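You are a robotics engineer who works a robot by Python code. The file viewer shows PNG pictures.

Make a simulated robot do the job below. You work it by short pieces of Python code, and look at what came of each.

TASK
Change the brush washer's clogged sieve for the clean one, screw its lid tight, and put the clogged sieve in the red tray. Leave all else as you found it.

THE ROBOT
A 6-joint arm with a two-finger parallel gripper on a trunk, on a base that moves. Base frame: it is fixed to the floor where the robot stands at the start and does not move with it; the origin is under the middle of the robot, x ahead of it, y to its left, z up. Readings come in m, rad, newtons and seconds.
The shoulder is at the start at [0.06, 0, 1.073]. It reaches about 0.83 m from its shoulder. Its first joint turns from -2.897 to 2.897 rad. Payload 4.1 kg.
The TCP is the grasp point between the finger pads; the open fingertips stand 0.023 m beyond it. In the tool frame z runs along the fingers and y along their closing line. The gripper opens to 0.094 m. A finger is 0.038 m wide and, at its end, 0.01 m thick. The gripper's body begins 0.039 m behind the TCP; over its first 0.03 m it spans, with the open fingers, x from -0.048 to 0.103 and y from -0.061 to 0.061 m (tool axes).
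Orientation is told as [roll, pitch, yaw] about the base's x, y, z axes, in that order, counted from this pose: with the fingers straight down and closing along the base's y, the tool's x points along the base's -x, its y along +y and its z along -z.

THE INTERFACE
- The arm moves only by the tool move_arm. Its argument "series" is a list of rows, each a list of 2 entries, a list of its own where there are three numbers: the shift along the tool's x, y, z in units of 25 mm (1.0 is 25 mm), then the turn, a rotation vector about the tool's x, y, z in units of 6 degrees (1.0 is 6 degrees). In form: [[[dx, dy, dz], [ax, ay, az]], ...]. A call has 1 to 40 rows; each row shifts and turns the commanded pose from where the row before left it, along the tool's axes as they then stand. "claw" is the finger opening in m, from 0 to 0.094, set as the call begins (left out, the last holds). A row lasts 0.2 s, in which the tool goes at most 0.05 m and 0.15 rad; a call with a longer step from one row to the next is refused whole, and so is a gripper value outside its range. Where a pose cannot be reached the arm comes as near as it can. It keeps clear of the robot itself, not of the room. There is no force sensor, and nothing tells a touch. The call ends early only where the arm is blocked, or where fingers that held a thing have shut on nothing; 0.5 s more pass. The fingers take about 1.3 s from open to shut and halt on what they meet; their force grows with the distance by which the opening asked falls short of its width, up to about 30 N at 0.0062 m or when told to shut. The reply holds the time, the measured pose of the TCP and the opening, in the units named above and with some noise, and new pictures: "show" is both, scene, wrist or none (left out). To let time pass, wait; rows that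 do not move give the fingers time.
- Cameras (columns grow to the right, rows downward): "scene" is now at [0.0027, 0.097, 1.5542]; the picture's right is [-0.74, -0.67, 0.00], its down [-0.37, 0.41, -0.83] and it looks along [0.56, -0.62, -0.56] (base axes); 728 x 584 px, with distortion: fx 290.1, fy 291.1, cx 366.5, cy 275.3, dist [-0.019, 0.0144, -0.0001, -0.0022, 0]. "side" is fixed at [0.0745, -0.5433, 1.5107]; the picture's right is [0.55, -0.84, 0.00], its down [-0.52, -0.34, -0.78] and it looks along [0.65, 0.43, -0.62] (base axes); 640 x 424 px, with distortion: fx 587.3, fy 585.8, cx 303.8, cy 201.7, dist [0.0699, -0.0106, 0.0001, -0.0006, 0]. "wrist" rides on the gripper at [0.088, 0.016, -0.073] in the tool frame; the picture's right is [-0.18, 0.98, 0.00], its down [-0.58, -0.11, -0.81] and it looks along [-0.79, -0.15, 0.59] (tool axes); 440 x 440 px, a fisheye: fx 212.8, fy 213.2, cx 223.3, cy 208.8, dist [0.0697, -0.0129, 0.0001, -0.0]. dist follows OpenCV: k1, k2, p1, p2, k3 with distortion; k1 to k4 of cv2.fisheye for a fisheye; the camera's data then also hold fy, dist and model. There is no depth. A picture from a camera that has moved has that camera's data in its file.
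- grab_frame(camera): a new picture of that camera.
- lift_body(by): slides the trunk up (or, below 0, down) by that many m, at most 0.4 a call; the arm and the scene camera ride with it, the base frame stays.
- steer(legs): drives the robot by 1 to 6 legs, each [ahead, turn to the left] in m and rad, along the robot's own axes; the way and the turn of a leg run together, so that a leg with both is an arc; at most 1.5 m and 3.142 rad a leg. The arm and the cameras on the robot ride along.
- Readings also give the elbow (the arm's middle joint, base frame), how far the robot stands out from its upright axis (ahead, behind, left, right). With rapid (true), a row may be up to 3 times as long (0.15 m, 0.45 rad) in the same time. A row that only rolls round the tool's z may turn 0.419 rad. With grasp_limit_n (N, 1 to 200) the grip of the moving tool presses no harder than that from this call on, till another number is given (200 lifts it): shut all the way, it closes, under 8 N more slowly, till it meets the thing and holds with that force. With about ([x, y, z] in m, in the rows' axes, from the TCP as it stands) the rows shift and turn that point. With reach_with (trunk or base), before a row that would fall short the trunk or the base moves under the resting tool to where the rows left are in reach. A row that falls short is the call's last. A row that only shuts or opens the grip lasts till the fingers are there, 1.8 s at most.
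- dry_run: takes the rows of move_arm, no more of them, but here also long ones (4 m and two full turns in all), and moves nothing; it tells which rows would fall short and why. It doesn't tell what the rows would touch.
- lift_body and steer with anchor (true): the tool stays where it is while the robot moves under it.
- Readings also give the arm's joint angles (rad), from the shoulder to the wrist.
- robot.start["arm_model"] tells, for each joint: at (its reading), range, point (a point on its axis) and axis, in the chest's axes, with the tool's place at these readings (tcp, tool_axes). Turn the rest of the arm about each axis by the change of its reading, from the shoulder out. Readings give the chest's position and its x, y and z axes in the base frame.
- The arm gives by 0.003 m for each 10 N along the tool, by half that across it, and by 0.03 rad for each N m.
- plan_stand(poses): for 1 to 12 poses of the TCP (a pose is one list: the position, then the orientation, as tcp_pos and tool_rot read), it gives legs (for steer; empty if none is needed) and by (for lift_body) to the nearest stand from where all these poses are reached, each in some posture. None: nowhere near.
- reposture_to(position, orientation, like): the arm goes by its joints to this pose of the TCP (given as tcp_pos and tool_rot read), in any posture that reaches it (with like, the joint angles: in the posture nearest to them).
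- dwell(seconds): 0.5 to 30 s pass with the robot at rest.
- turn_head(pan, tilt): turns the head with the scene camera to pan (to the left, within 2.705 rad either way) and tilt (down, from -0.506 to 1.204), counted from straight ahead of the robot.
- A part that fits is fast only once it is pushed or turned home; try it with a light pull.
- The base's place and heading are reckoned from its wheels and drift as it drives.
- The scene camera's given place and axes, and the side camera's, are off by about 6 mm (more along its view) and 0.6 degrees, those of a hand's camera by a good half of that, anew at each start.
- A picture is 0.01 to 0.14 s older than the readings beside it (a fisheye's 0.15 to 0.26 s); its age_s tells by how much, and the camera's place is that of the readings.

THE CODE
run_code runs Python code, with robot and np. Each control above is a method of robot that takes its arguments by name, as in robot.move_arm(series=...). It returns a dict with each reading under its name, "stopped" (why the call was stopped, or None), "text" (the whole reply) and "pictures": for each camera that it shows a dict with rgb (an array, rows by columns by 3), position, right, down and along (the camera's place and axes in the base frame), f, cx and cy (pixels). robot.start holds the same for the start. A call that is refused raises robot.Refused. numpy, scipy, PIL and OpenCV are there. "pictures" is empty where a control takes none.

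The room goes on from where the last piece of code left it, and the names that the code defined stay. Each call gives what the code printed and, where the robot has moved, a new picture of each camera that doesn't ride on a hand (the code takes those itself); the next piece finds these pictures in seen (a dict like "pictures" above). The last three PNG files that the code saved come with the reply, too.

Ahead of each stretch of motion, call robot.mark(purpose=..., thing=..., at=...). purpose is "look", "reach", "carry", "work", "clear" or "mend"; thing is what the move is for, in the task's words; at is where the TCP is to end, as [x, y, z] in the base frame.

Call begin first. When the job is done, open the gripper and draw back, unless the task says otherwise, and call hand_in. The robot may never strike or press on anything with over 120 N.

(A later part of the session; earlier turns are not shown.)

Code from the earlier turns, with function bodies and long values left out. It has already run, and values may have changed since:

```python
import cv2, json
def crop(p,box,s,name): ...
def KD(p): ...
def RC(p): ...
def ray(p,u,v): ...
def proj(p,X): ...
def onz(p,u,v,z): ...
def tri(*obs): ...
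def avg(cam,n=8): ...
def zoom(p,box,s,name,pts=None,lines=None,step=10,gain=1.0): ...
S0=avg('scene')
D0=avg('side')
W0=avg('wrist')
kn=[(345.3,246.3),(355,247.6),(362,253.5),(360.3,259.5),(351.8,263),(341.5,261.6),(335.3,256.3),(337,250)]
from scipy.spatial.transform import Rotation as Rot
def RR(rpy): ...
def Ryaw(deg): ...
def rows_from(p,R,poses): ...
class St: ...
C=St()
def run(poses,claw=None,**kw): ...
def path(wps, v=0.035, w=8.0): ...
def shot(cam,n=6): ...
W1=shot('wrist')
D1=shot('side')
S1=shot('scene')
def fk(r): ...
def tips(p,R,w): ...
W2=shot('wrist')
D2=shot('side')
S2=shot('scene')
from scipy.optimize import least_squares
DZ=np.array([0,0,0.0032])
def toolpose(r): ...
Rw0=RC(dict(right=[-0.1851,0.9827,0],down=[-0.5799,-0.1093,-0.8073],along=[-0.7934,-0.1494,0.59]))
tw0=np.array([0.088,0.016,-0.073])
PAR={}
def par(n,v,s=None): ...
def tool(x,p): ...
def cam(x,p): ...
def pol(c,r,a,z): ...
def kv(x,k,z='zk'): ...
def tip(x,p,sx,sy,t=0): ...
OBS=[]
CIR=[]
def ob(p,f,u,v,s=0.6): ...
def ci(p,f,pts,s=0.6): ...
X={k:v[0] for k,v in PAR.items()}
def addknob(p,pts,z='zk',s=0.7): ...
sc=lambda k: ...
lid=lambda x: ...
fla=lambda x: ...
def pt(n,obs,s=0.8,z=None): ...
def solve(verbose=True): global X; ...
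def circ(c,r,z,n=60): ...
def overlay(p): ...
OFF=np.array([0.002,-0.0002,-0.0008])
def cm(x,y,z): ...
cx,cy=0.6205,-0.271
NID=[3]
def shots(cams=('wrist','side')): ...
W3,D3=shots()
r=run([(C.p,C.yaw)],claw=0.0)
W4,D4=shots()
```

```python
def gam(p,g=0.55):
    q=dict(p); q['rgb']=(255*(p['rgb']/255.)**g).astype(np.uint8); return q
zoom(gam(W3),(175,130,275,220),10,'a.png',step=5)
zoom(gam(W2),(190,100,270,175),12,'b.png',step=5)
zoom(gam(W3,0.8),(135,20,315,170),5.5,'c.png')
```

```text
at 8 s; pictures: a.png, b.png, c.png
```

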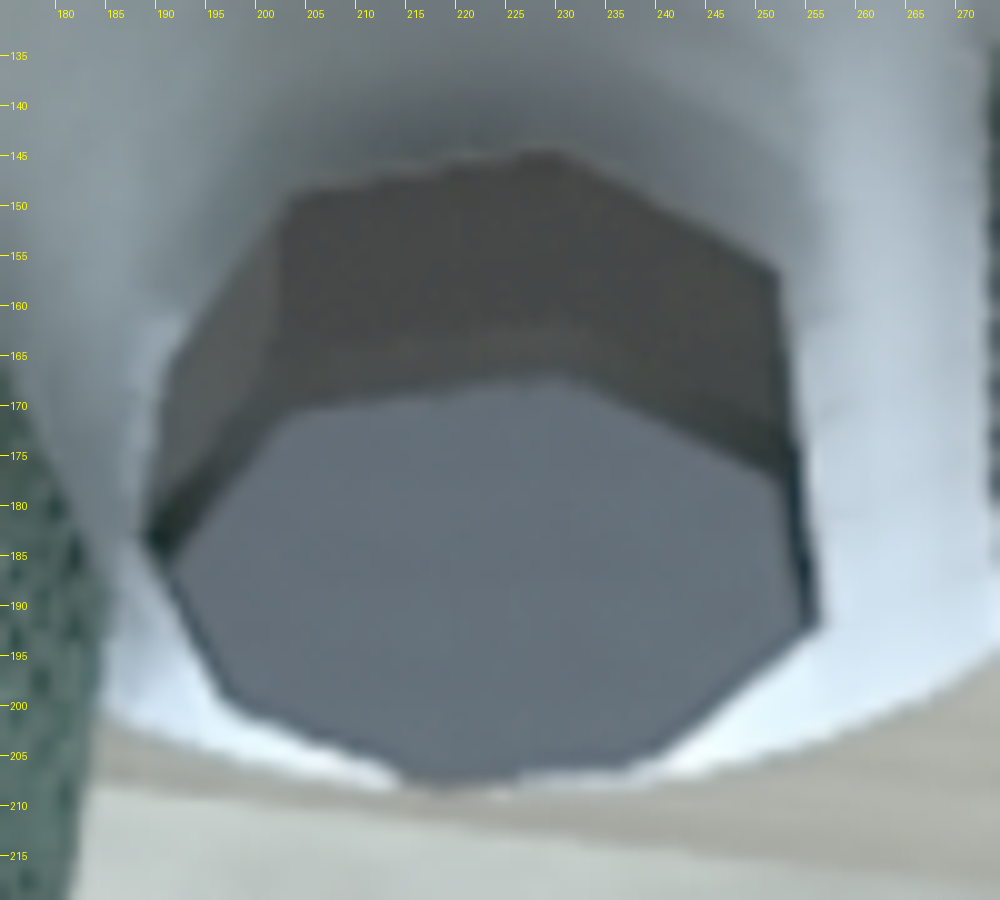

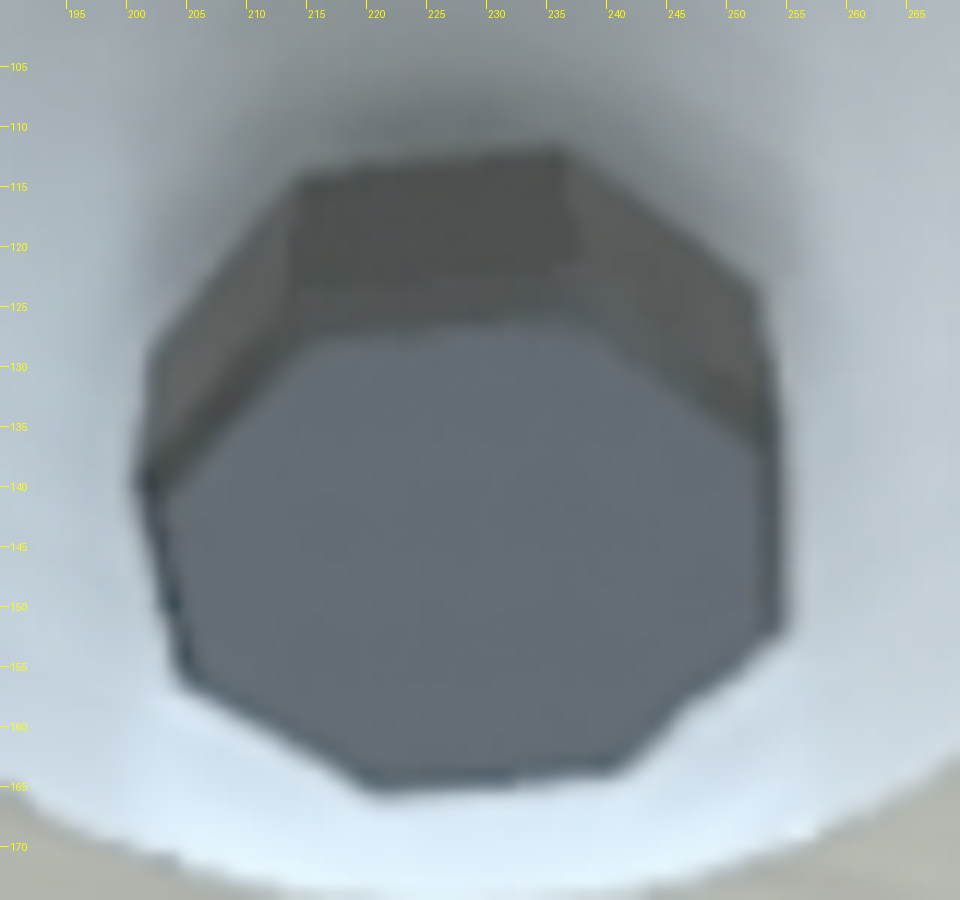

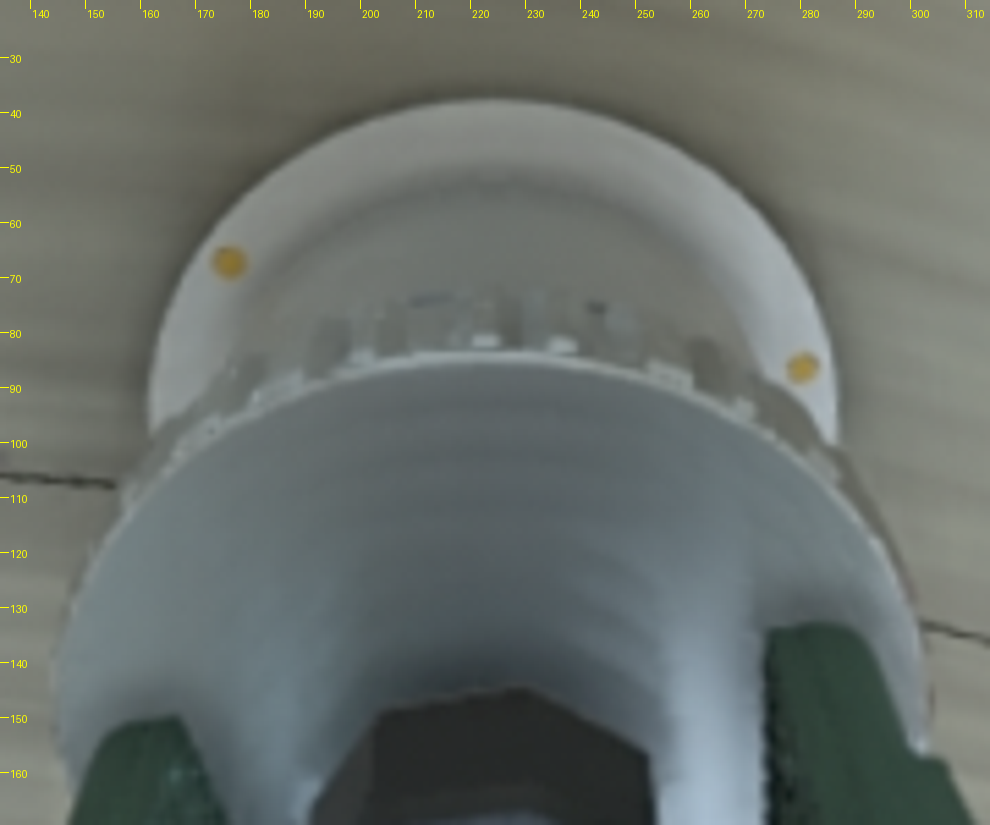

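```python
del OBS[:27]
par('rk2',0.018);par('zk2',0.928)
for i in (3,4): par('tp%d'%i,[0,0,0],0.0004);par('tr%d'%i,[0,0,0],0.001)
for n in PAR: X.setdefault(n,PAR[n][0])
def kv(x,k,z='zk'): return pol(x['c'],x['rk2' if z=='zk' else 'rk'][0],x['ak'][0]+np.radians(k),x[z][0])
def addknob(p,pts,z='zk',s=0.6):
    for uv in pts:
        k=min(range(0,360,45),key=lambda k:np.linalg.norm(proj(cam(X,p),kv(X,k,z))[0]-np.array(uv)))
        ob(p,lambda x,k=k:kv(x,k,z),*uv,s)
addknob(W3,[(203.5,170.7),(230.5,166.7),(252.5,177.7),(254.5,193),(192,186.5)]);addknob(W3,[(188.5,183),(256.7,192),(197,199.7)],'zk2');addknob(W3,[(203.5,148.5),(230,144.2),(252.3,156.3),(191.3,166)],'zkb')
addknob(W2,[(215.5,127.8),(237.5,126),(252.7,137.5),(203.3,141.5)]);addknob(W2,[(200.6,139),(255.3,152),(241.3,164),(220.5,166),(204.3,156.5)],'zk2');addknob(W2,[(214.5,113.8),(236.3,111.4),(252.7,123.5),(202,128.7)],'zkb')
addknob(W1,[(264.5,99.3),(283.3,102.3)]);addknob(W1,[(292.3,115),(269.5,139),(252,136)],'zk2');addknob(W1,[(261.7,88.4),(280.8,92.7),(245.2,98.8)],'zkb')
addknob(D0,kn[:3]+kn[-1:],'zk2')
ob(W3,sc(0),176.2,67.2,.4);ob(W3,sc(-120),280.4,86.4,.4)
ci(W3,fla,[(224,37.4),(190,46.5),(170,65),(161.7,92),(255,43.8),(278,63.5),(287,92)])
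ci(W3,lid,[(224,83.4),(190,90),(160,110.5),(144.6,143),(260,90),(290,114),(200,206),(250,206),(270,199)],1)
ob(D4,lambda x:tip(x,D4,-1,1),359.4,277.4);ob(D4,lambda x:tip(x,D4,-1,-1),332,271.8)
ob(W4,lambda x:tip(x,W4,1,-1),184,146.5);ob(W4,lambda x:tip(x,W4,1,1),254.5,136)
ob(W4,sc(0),176.5,67.5,.4);ob(W4,sc(-120),281.2,86.8,.4)
solve()
zoom(W3,(130,60,310,240),5.5,'a.png',lines=overlay(W3),gain=1.3)
```

```text
wt [-0.0012 -0.0004 -0.0021] +- [0.0007 0.0004 0.0009]
wr [ 0.0036  0.0026 -0.0058] +- [0.0016 0.003  0.003 ]
sidet [ 0.0053  0.0004 -0.0031] +- [0.0039 0.0033 0.0038]
sider [-0.0051 -0.0008 -0.0031] +- [0.0032 0.0042 0.0046]
scenet [ 0.0046 -0.0028  0.0017] +- [0.0045 0.0052 0.0051]
scener [-0.0045 -0.0067 -0.0108] +- [0.0048 0.0054 0.0053]
tp0 [-0.  0.  0.] +- [0.0004 0.0004 0.0004]
tp1 [ 0.0006 -0.0001  0.0002] +- [0.0004 0.0003 0.0004]
tp2 [-0.0017  0.0001  0.001 ] +- [0.0004 0.0002 0.0004]
c [ 0.6199 -0.2706] +- [0.0004 0.0003]
zk [0.931] +- [0.0008]
rk [0.0195] +- [0.0002]
ak [-0.0505] +- [0.006]
zkb [0.9153] +- [0.0008]
zl [0.908] +- [0.0008]
rl [0.0497] +- [0.0003]
zt [0.8206] +- [0.0014]
rf [0.0575] +- [0.0004]
rs [0.0525] +- [0.0003]
as [1.0087] +- [0.0048]
fl [0.002] +- [0.0009]
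fw [0.0184] +- [0.0003]
fz [0.0231] +- [0.0005]
fo [0.0007] +- [0.0002]
stl [0.8837 0.1549 1.0826] +- [0.005  0.0033 0.0032]
str [ 0.8915 -0.2607  1.0828] +- [0.005  0.0021 0.0031]
sbl [0.7333 0.1515 0.8269] +- [0.005  0.0036 0.0045]
sbr [ 0.7429 -0.2638  0.8246] +- [0.0026 0.0014 0.0037]
m1 [ 0.5506 -0.2675] +- [0.0011 0.001 ]
sc [0.5551 0.1044] +- [0.0026 0.0024]
zsk [0.8946] +- [0.0024]
zsd [0.8445] +- [0.0026]
notch [0.5487 0.142  0.8455] +- [0.0031 0.0029 0.0031]
rk2 [0.0177] +- [0.0002]
zk2 [0.9291] +- [0.0008]
tp3 [ 0.0001 -0.0001 -0.0006] +- [0.0003 0.0002 0.0004]
tp4 [ 0.0002  0.     -0.0004] +- [0.0003 0.0003 0.0004]
cost 82.40682263989913 266 [(8, array([-3.3,  3.5])), (48, array([-2.6, -0.5])), (51, array([-0.2,  2.5])), (54, array([2.7, 0.3]))]
at 8 s; pictures: a.png
```

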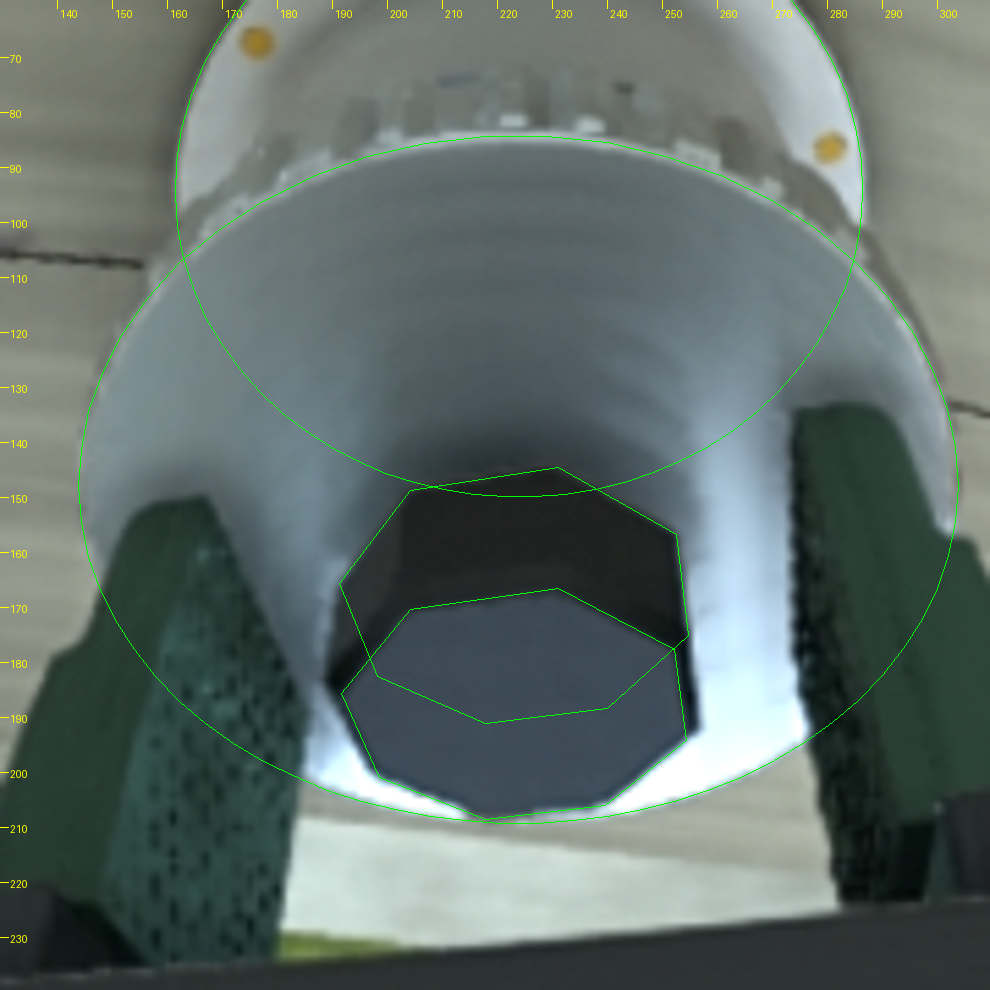

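```python
OFF=np.array([0.0016,0,-0.0005])
robot.mark(purpose='work',thing="brush washer's lid",at=[0.62,-0.2707,0.937])
ZG=C.p[2]; PG=C.p.copy()
r=run([(C.p,y) for y in (-156,-148,-138,-126,-112,-98,-84,-71)])
print(toolpose(r)[0],fk(r)[1])
W5,D5=shots()
zoom(gam(W5,.7),(130,20,310,240),4.5,'b.png')
zoom(D5,(295,230,400,345),9,'c.png',gain=1.3)
```

```text
cmd [ 0.6185 -0.2708  0.9343] -71 | meas [ 0.6184 -0.2706  0.9327] [ -0.11  -0.23 -71.05] w 0.0383 q [0.449, 1.079, 0.0, 0.841, -0.003, 1.222, 0.792] chest [0.0003, -0.0004, 1.0755] t 10.1 stopped None
[ 0.6197 -0.2705  0.933 ] [ -0.1344  -0.106  -71.0499]
at 10 s; pictures: scene, side, b.png, c.png
```

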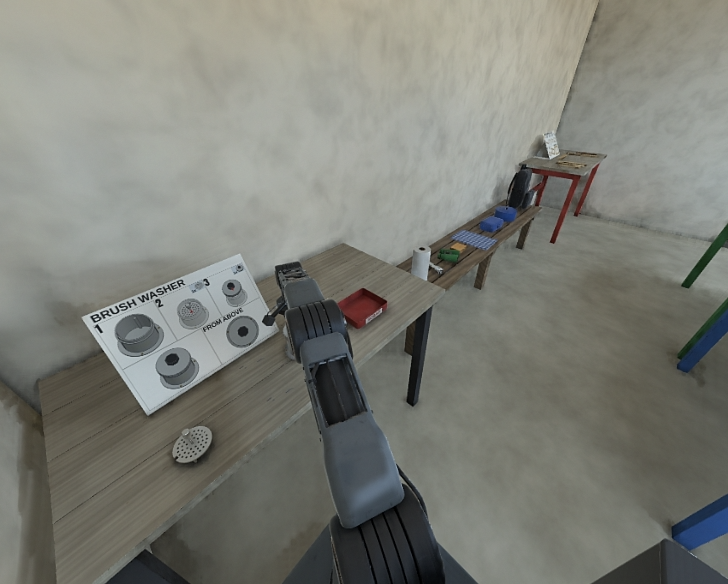

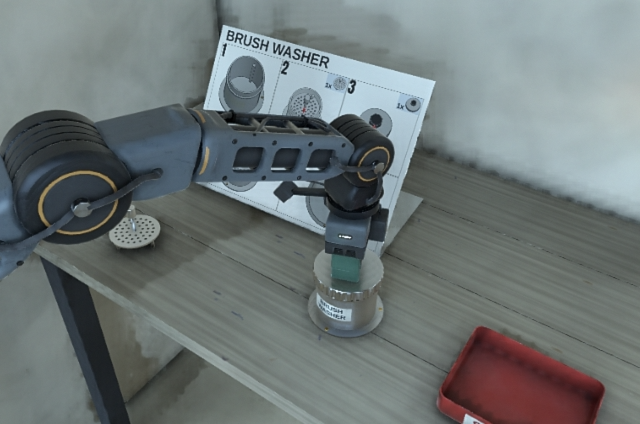

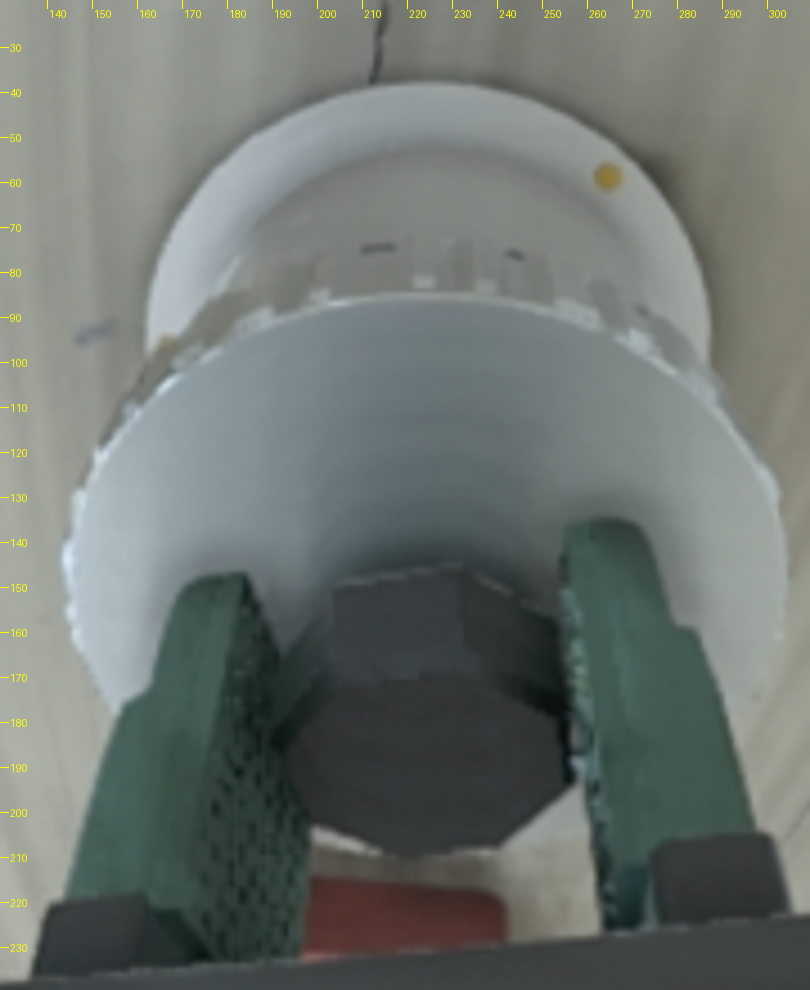

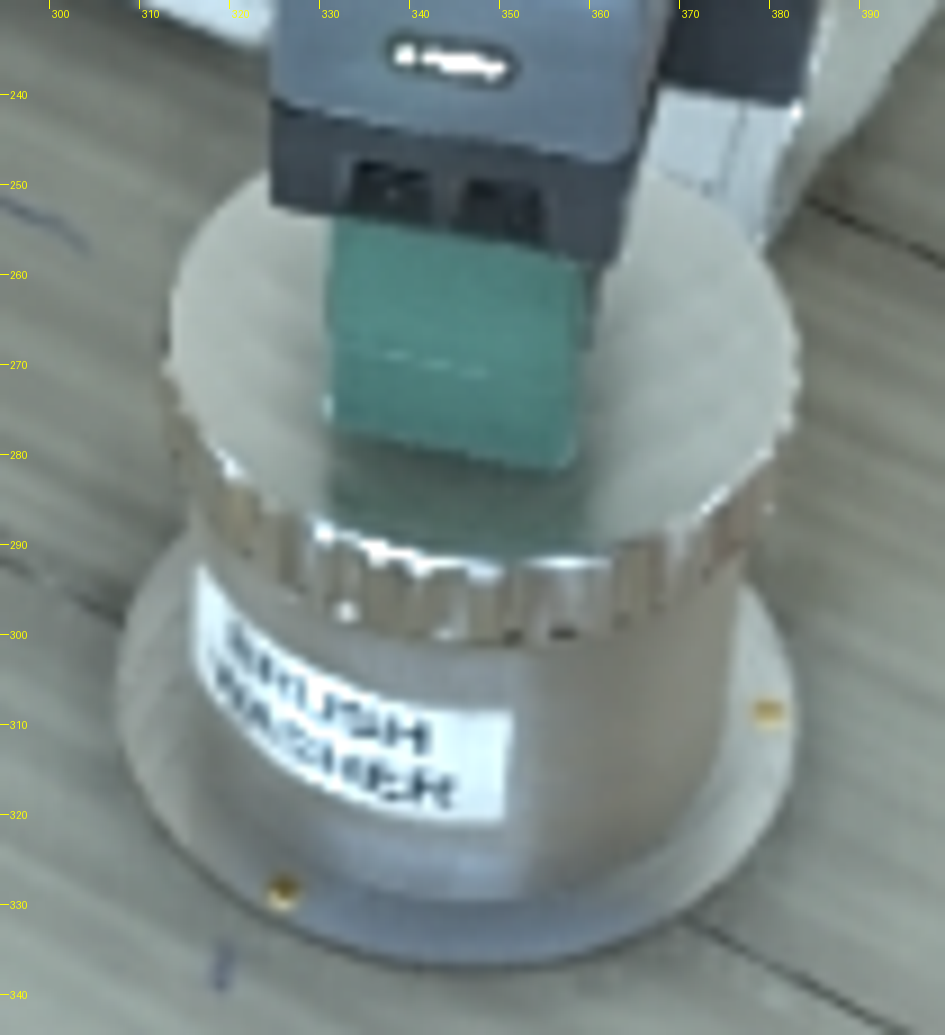

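```python
up=lambda dz: PG+np.array([0,0,dz])
r=run(path([(up(0.002),-37),(up(0.005),139)],w=8.5))
print(toolpose(r)[0],fk(r)[1])
W6,D6=shots()
zoom(gam(W6,.7),(130,20,310,240),4.5,'b.png')
zoom(D6,(295,230,400,345),9,'c.png',gain=1.3,lines=overlay(D6)[:2])
```

```text
cmd [ 0.6185 -0.2708  0.9393] 139.0 | meas [ 0.6199 -0.2707  0.9352] [  0.06   0.06 138.88] w 0.0383 q [0.45, 1.075, 0.0, 0.841, 0.0, 1.225, -2.875] chest [0.0008, -0.0007, 1.0754] t 15.7 stopped None
[ 0.6201 -0.2709  0.9354] [ -0.0015   0.0371 138.9375]
at 16 s; pictures: scene, side, b.png, c.png
```

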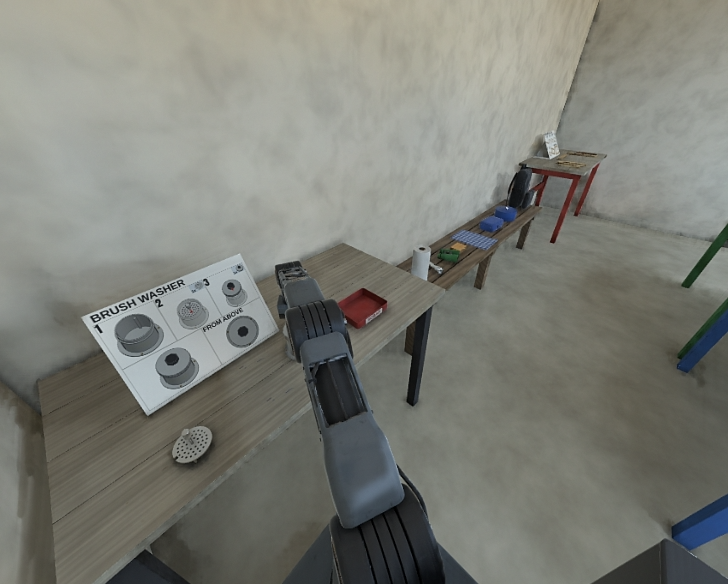

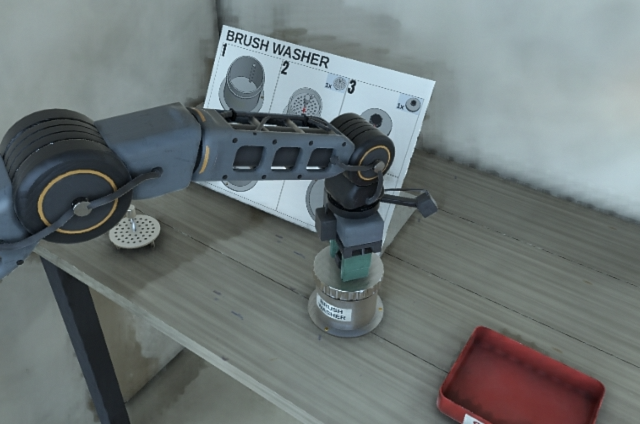

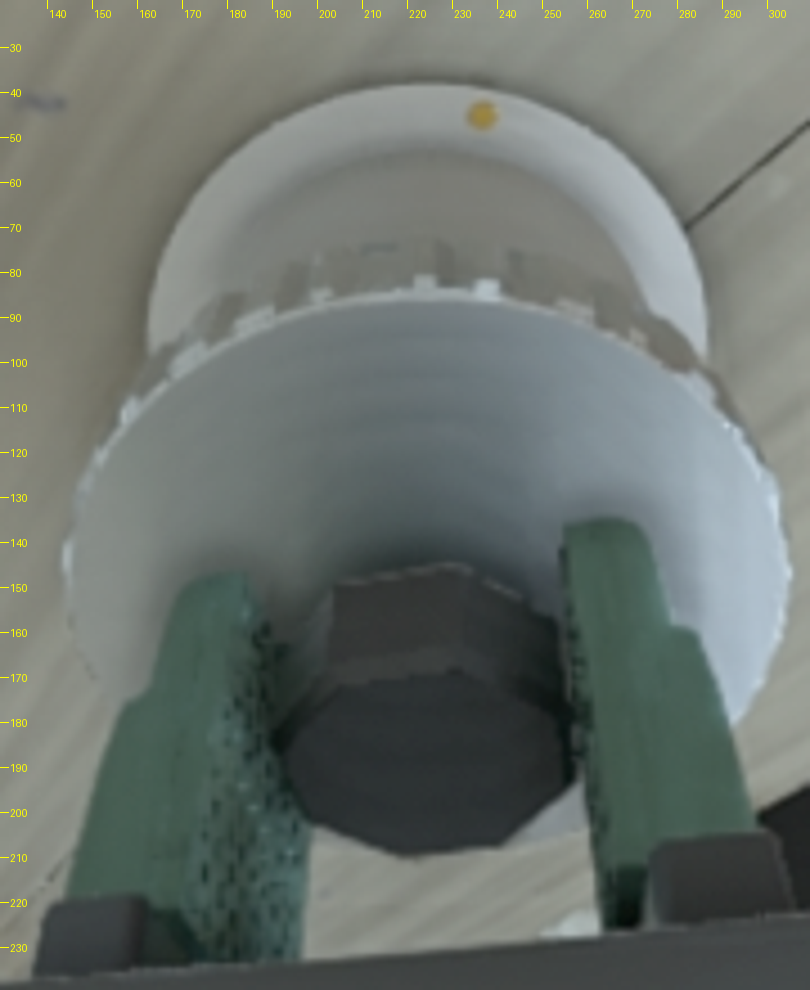

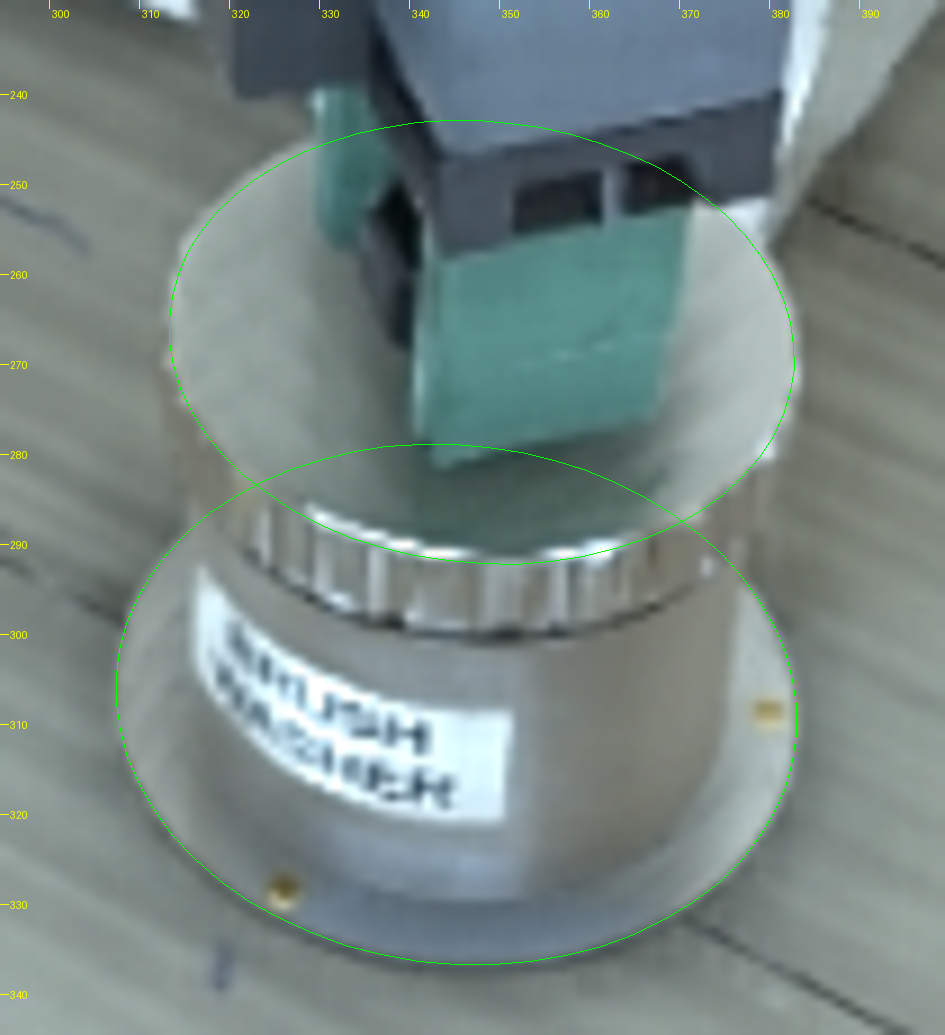

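```python
robot.mark(purpose='work',thing="brush washer's lid",at=[0.62,-0.2707,0.941])
r=run([(up(0.0027),139),(up(0.0027),139),(up(0.0027),139)],claw=0.055)
r=run([(C.p,139-22.5*k) for k in range(1,13)])
print(toolpose(r)[0],fk(r)[1])
r=run([(C.p,C.yaw)],claw=0.0)
print(toolpose(r)[0],fk(r)[1])
r=run(path([(up(0.0065),-131+68)],w=8.5))
print(toolpose(r)[0],fk(r)[1])
W7,D7=shots()
zoom(gam(W7,.7),(130,20,310,240),4.5,'b.png')
zoom(D7,(295,230,400,345),9,'c.png',gain=1.3,lines=overlay(D7)[:2])
```

```text
cmd [ 0.6185 -0.2708  0.937 ] 139 | meas [ 0.6191 -0.2708  0.9355] [  0.06   0.06 138.88] w 0.0544 q [0.452, 1.077, 0.0, 0.838, 0.0, 1.227, -2.876] chest [0.0005, -0.0007, 1.0755] t 16.5 stopped None
cmd [ 0.6185 -0.2708  0.937 ] -131.0 | meas [ 0.6189 -0.2702  0.9355] [   0.06    0.06 -131.44] w 0.0544 q [0.452, 1.077, 0.0, 0.836, 0.002, 1.229, 1.841] chest [0.0005, -0.0006, 1.0755] t 19.4 stopped None
[ 0.6197 -0.2718  0.9359] [  -0.047     0.0903 -131.4224]
cmd [ 0.6185 -0.2708  0.937 ] -131.0 | meas [ 0.6184 -0.2698  0.9354] [  -0.11    0.11 -131.04] w 0.0384 q [0.452, 1.075, 0.0, 0.838, 0.002, 1.23, 1.836] chest [0.0005, -0.0006, 1.0755] t 20.5 stopped None
[ 0.6193 -0.2716  0.9365] [  -0.1018    0.0756 -131.1359]
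cmd [ 0.6185 -0.2708  0.9408] -63.0 | meas [ 0.6192 -0.2718  0.9372] [ -0.06  -0.06 -62.68] w 0.0384 q [0.45, 1.075, 0.0, 0.836, -0.002, 1.232, 0.646] chest [0.0006, -0.0006, 1.0753] t 22.6 stopped None
[ 0.6198 -0.2711  0.937 ] [ -0.1402  -0.0074 -62.7628]
at 23 s; pictures: scene, side, b.png, c.png
```

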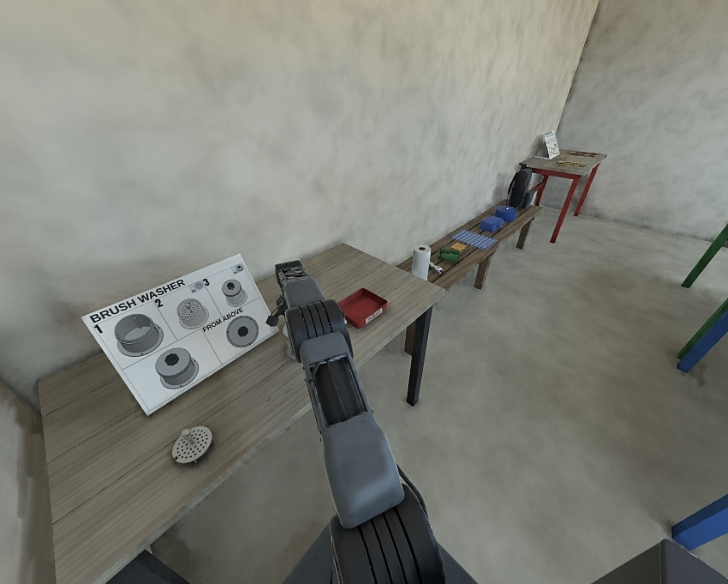

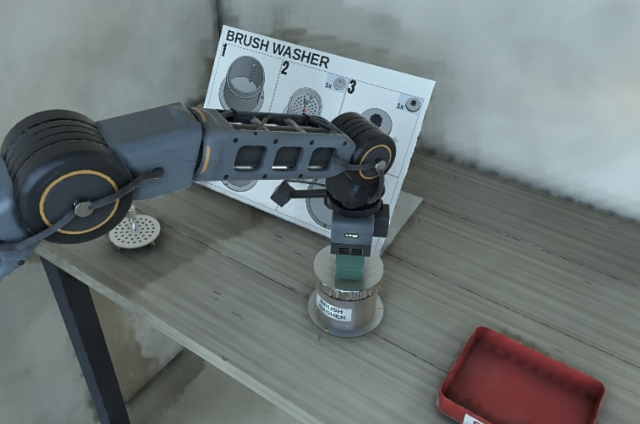

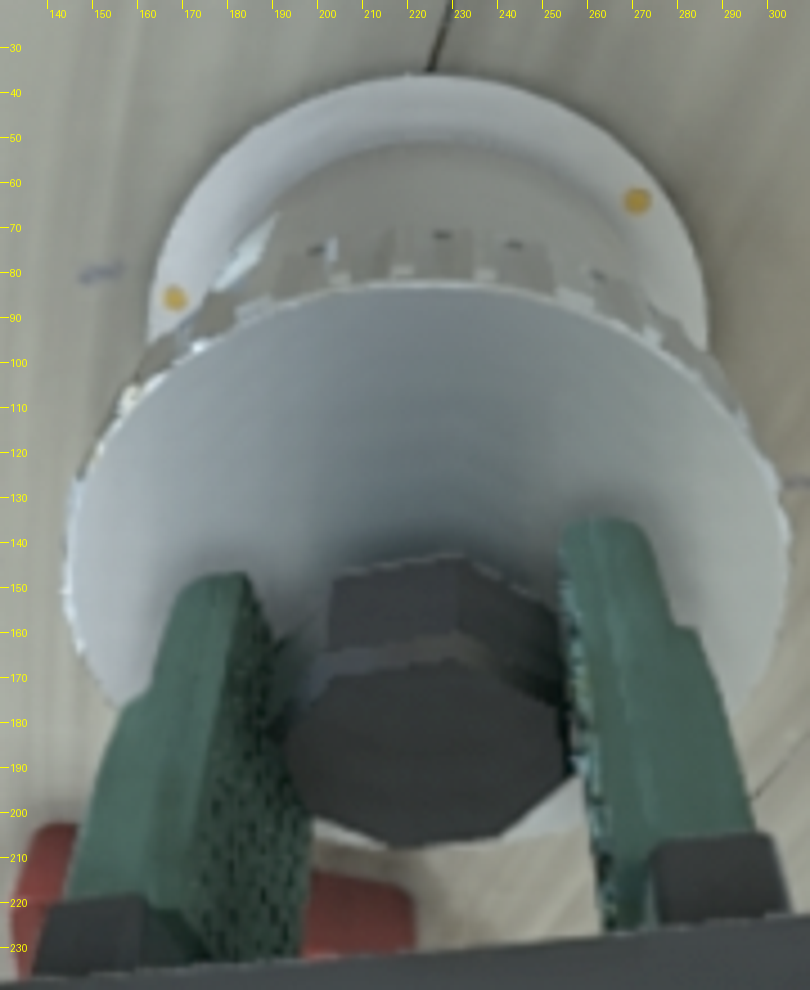

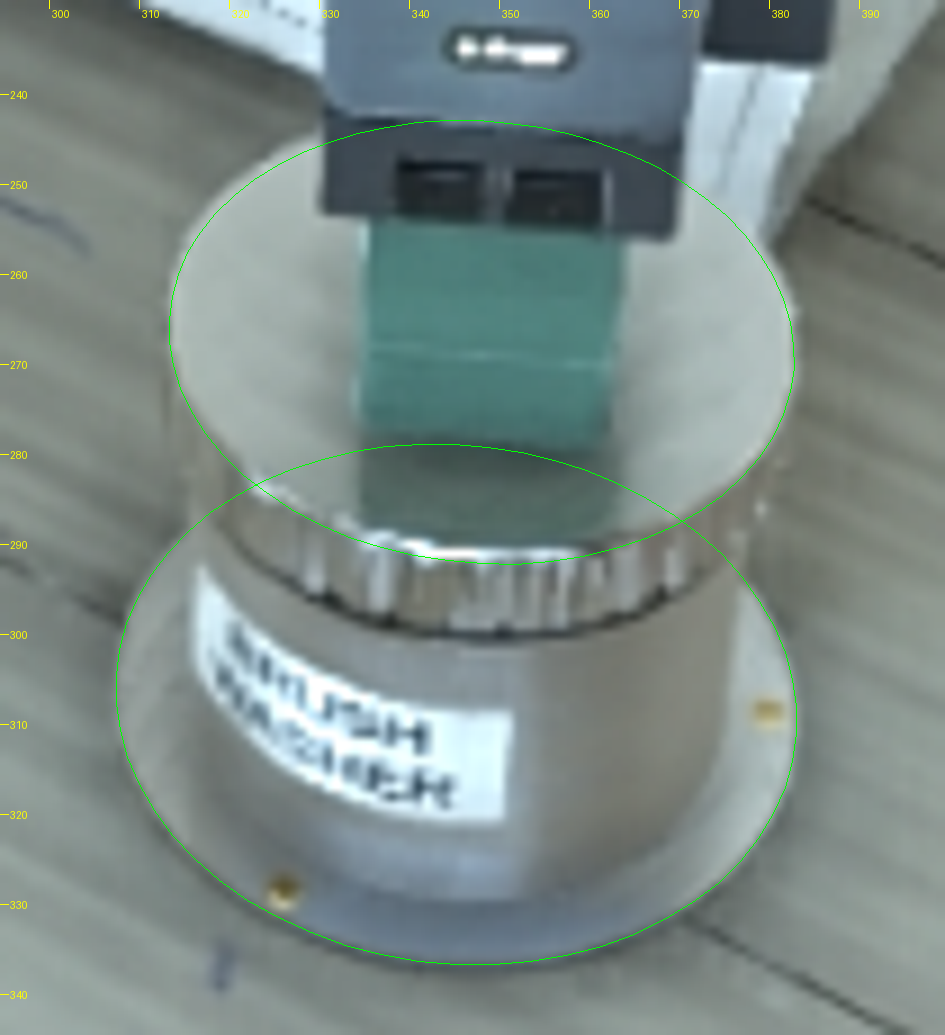

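```python
for Y,dz in ((39,0.0073),(139,0.0081)):
    r=run(path([(up(dz),Y)],w=8.5))
    lag=C.p[2]+OFF[2]-toolpose(r)[0][2]
    print(toolpose(r)[0],fk(r)[1],'lag',lag)
    if lag<0.0017: break
W8,D8=shots()
zoom(gam(W8,.7),(130,20,310,240),4.5,'b.png')
zoom(D8,(295,230,400,345),9,'c.png',gain=1.3,lines=overlay(D8)[:2])
```

```text
cmd [ 0.6185 -0.2708  0.9416] 39.0 | meas [ 0.6201 -0.2692  0.9369] [-0.06 -0.06 39.19] w 0.0384 q [0.449, 1.07, 0.0, 0.843, 0.0, 1.225, -1.133] chest [0.0004, -0.0002, 1.0754] t 25.3 stopped None
[ 0.6202 -0.2699  0.9379] [-0.1919 -0.0807 39.1857] lag 0.0032408126664057457
cmd [ 0.6185 -0.2708  0.9424] 139.0 | meas [ 0.6208 -0.2705  0.9403] [ -0.11  -0.11 139.  ] w 0.0384 q [0.452, 1.072, 0.0, 0.829, 0.002, 1.241, -2.878] chest [0.0006, 0.0001, 1.0761] t 28.0 stopped None
[ 0.6201 -0.2712  0.9419] [ -0.091   -0.0465 138.9576] lag -3.599096810447122e-05
at 28 s; pictures: scene, side, b.png, c.png
```

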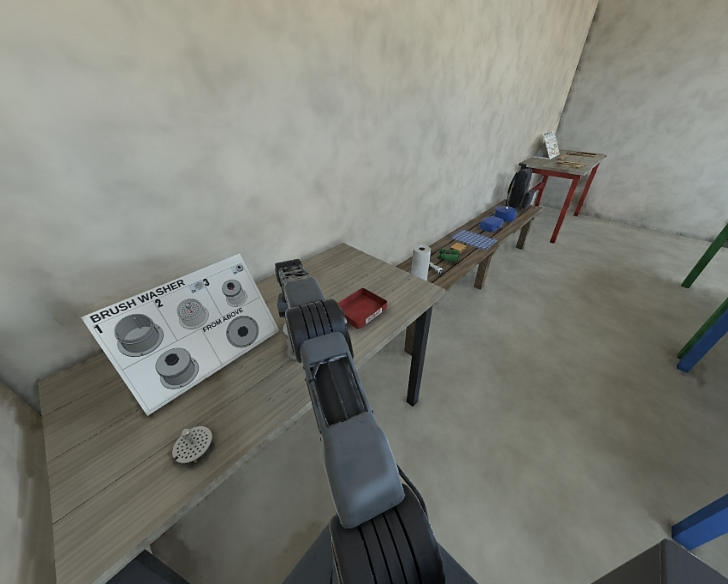

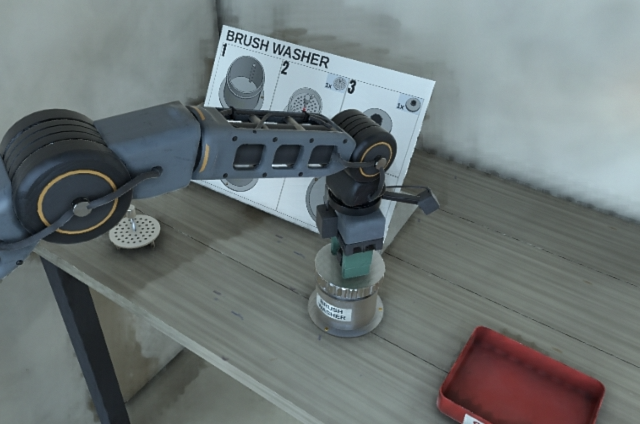

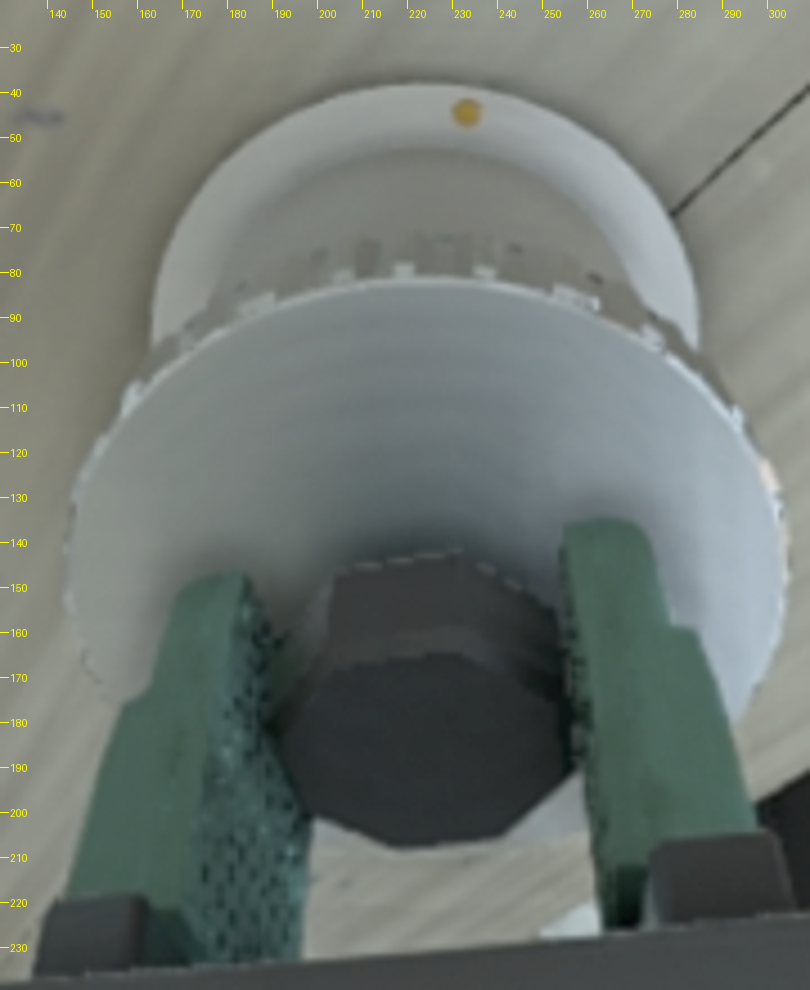

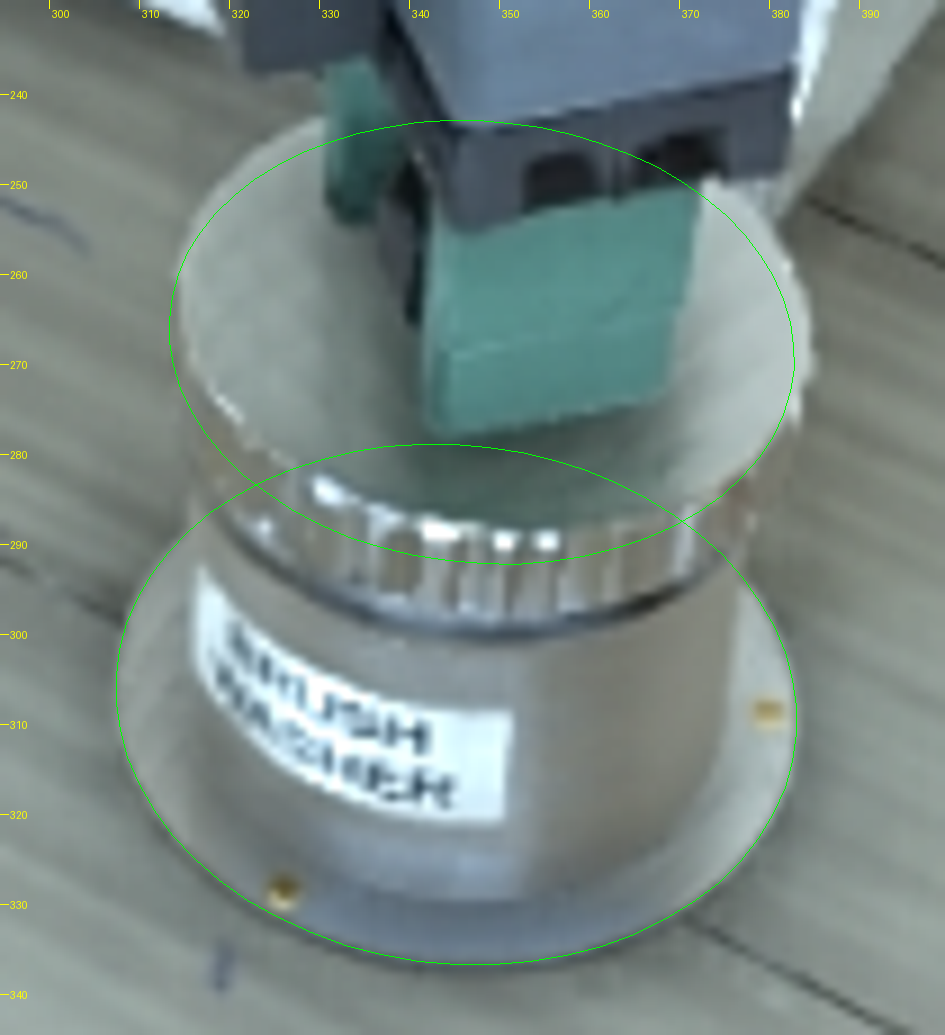

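```python
q=cam(X,D0); dirn=np.array([*(q['position'][:2]-X['c']),0]);dirn/=np.linalg.norm(dirn)
for z in (0.908,0.892,0.89,0.888,0.886): print(z,proj(q,np.array([*X['c'],z])+dirn*0.0497))
def curve(wps,rad=0.03,v=0.035,w=8.2,vend=0.012,vstart=0.012):
    # rounded polyline from the commanded pose through wps (pos,yaw), eased at both ends
    P_=[np.r_[C.p,C.yaw]]+[np.r_[np.array(a,float),b] for a,b in wps]
    pts=[P_[0]]
    for i in range(1,len(P_)-1):
        a,b,c=P_[i-1],P_[i],P_[i+1]; la=np.linalg.norm((b-a)[:3]); lc=np.linalg.norm((c-b)[:3])
        ri=rad[i-1] if np.ndim(rad) else rad
        A=b+(a-b)*min(ri/la,0.5); B=b+(c-b)*min(ri/lc,0.5)
        pts+=list(np.linspace(pts[-1],A,60)[1:])+[(1-t)**2*A+2*t*(1-t)*b+t*t*B for t in np.linspace(0,1,40)[1:]]
    pts+=list(np.linspace(pts[-1],P_[-1],60)[1:]); pts=np.array(pts)
    ds=np.linalg.norm(np.diff(pts[:,:3],axis=0),axis=1); dy=np.abs(np.diff(pts[:,3])); s=np.cumsum(ds)-ds/2; L=ds.sum()
    vv=np.minimum(v,np.minimum(vstart+0.35*s,vend+0.3*(L-s)))
    t=np.r_[0,np.cumsum(np.maximum(ds/vv,dy/w)+1e-9)]; n=int(np.ceil(t[-1]))
    o=np.array([np.interp(np.linspace(0,t[-1],n+1)[1:],t,pts[:,k]) for k in range(4)]).T
    return [(a[:3],float(a[3])) for a in o]
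LX,LY=0.58,-0.10
robot.mark(purpose='carry',thing="brush washer's lid",at=[LX,LY,0.866])
ps=curve([(cm(0.62,-0.2707,0.995),139),(cm(LX,LY,0.985),100),(cm(LX,LY,0.878),90)],rad=[0.025,0.04],vstart=0.008,vend=0.008)
print(len(ps))
r=run(ps); print(toolpose(r)[0],fk(r)[1])
W9,D9,S9=shots(('wrist','side','scene'))
zoom(gam(W9,.7),(0,0,440,300),2.4,'a.png',step=20)
zoom(S9,(270,305,335,370),14,'b.png',gain=1.4)
zoom(D9,(195,220,400,345),6,'c.png',gain=1.3)
```

```text
0.908 [[346.0717 291.9817]]
0.892 [[345.5096 299.8976]]
0.89 [[345.4403 300.874 ]]
0.888 [[345.3713 301.8474]]
0.886 [[345.3024 302.8181]]
14
cmd [ 0.5784 -0.1     0.8785] 90.0 | meas [ 0.6149 -0.2529  0.9921] [ -0.11   0.06 134.42] w 0.0 q [0.428, 0.949, 0.0, 0.902, 0.002, 1.286, -2.775] chest [0.0006, -0.0001, 1.0761] t 29.3 stopped stopped in row 5: the held thing left the tool; the commanded pose is now the measured one
[ 0.6152 -0.2527  0.9934] [ -0.1899   0.2113 134.4358]
at 29 s; pictures: scene, side, a.png, b.png, c.png
```

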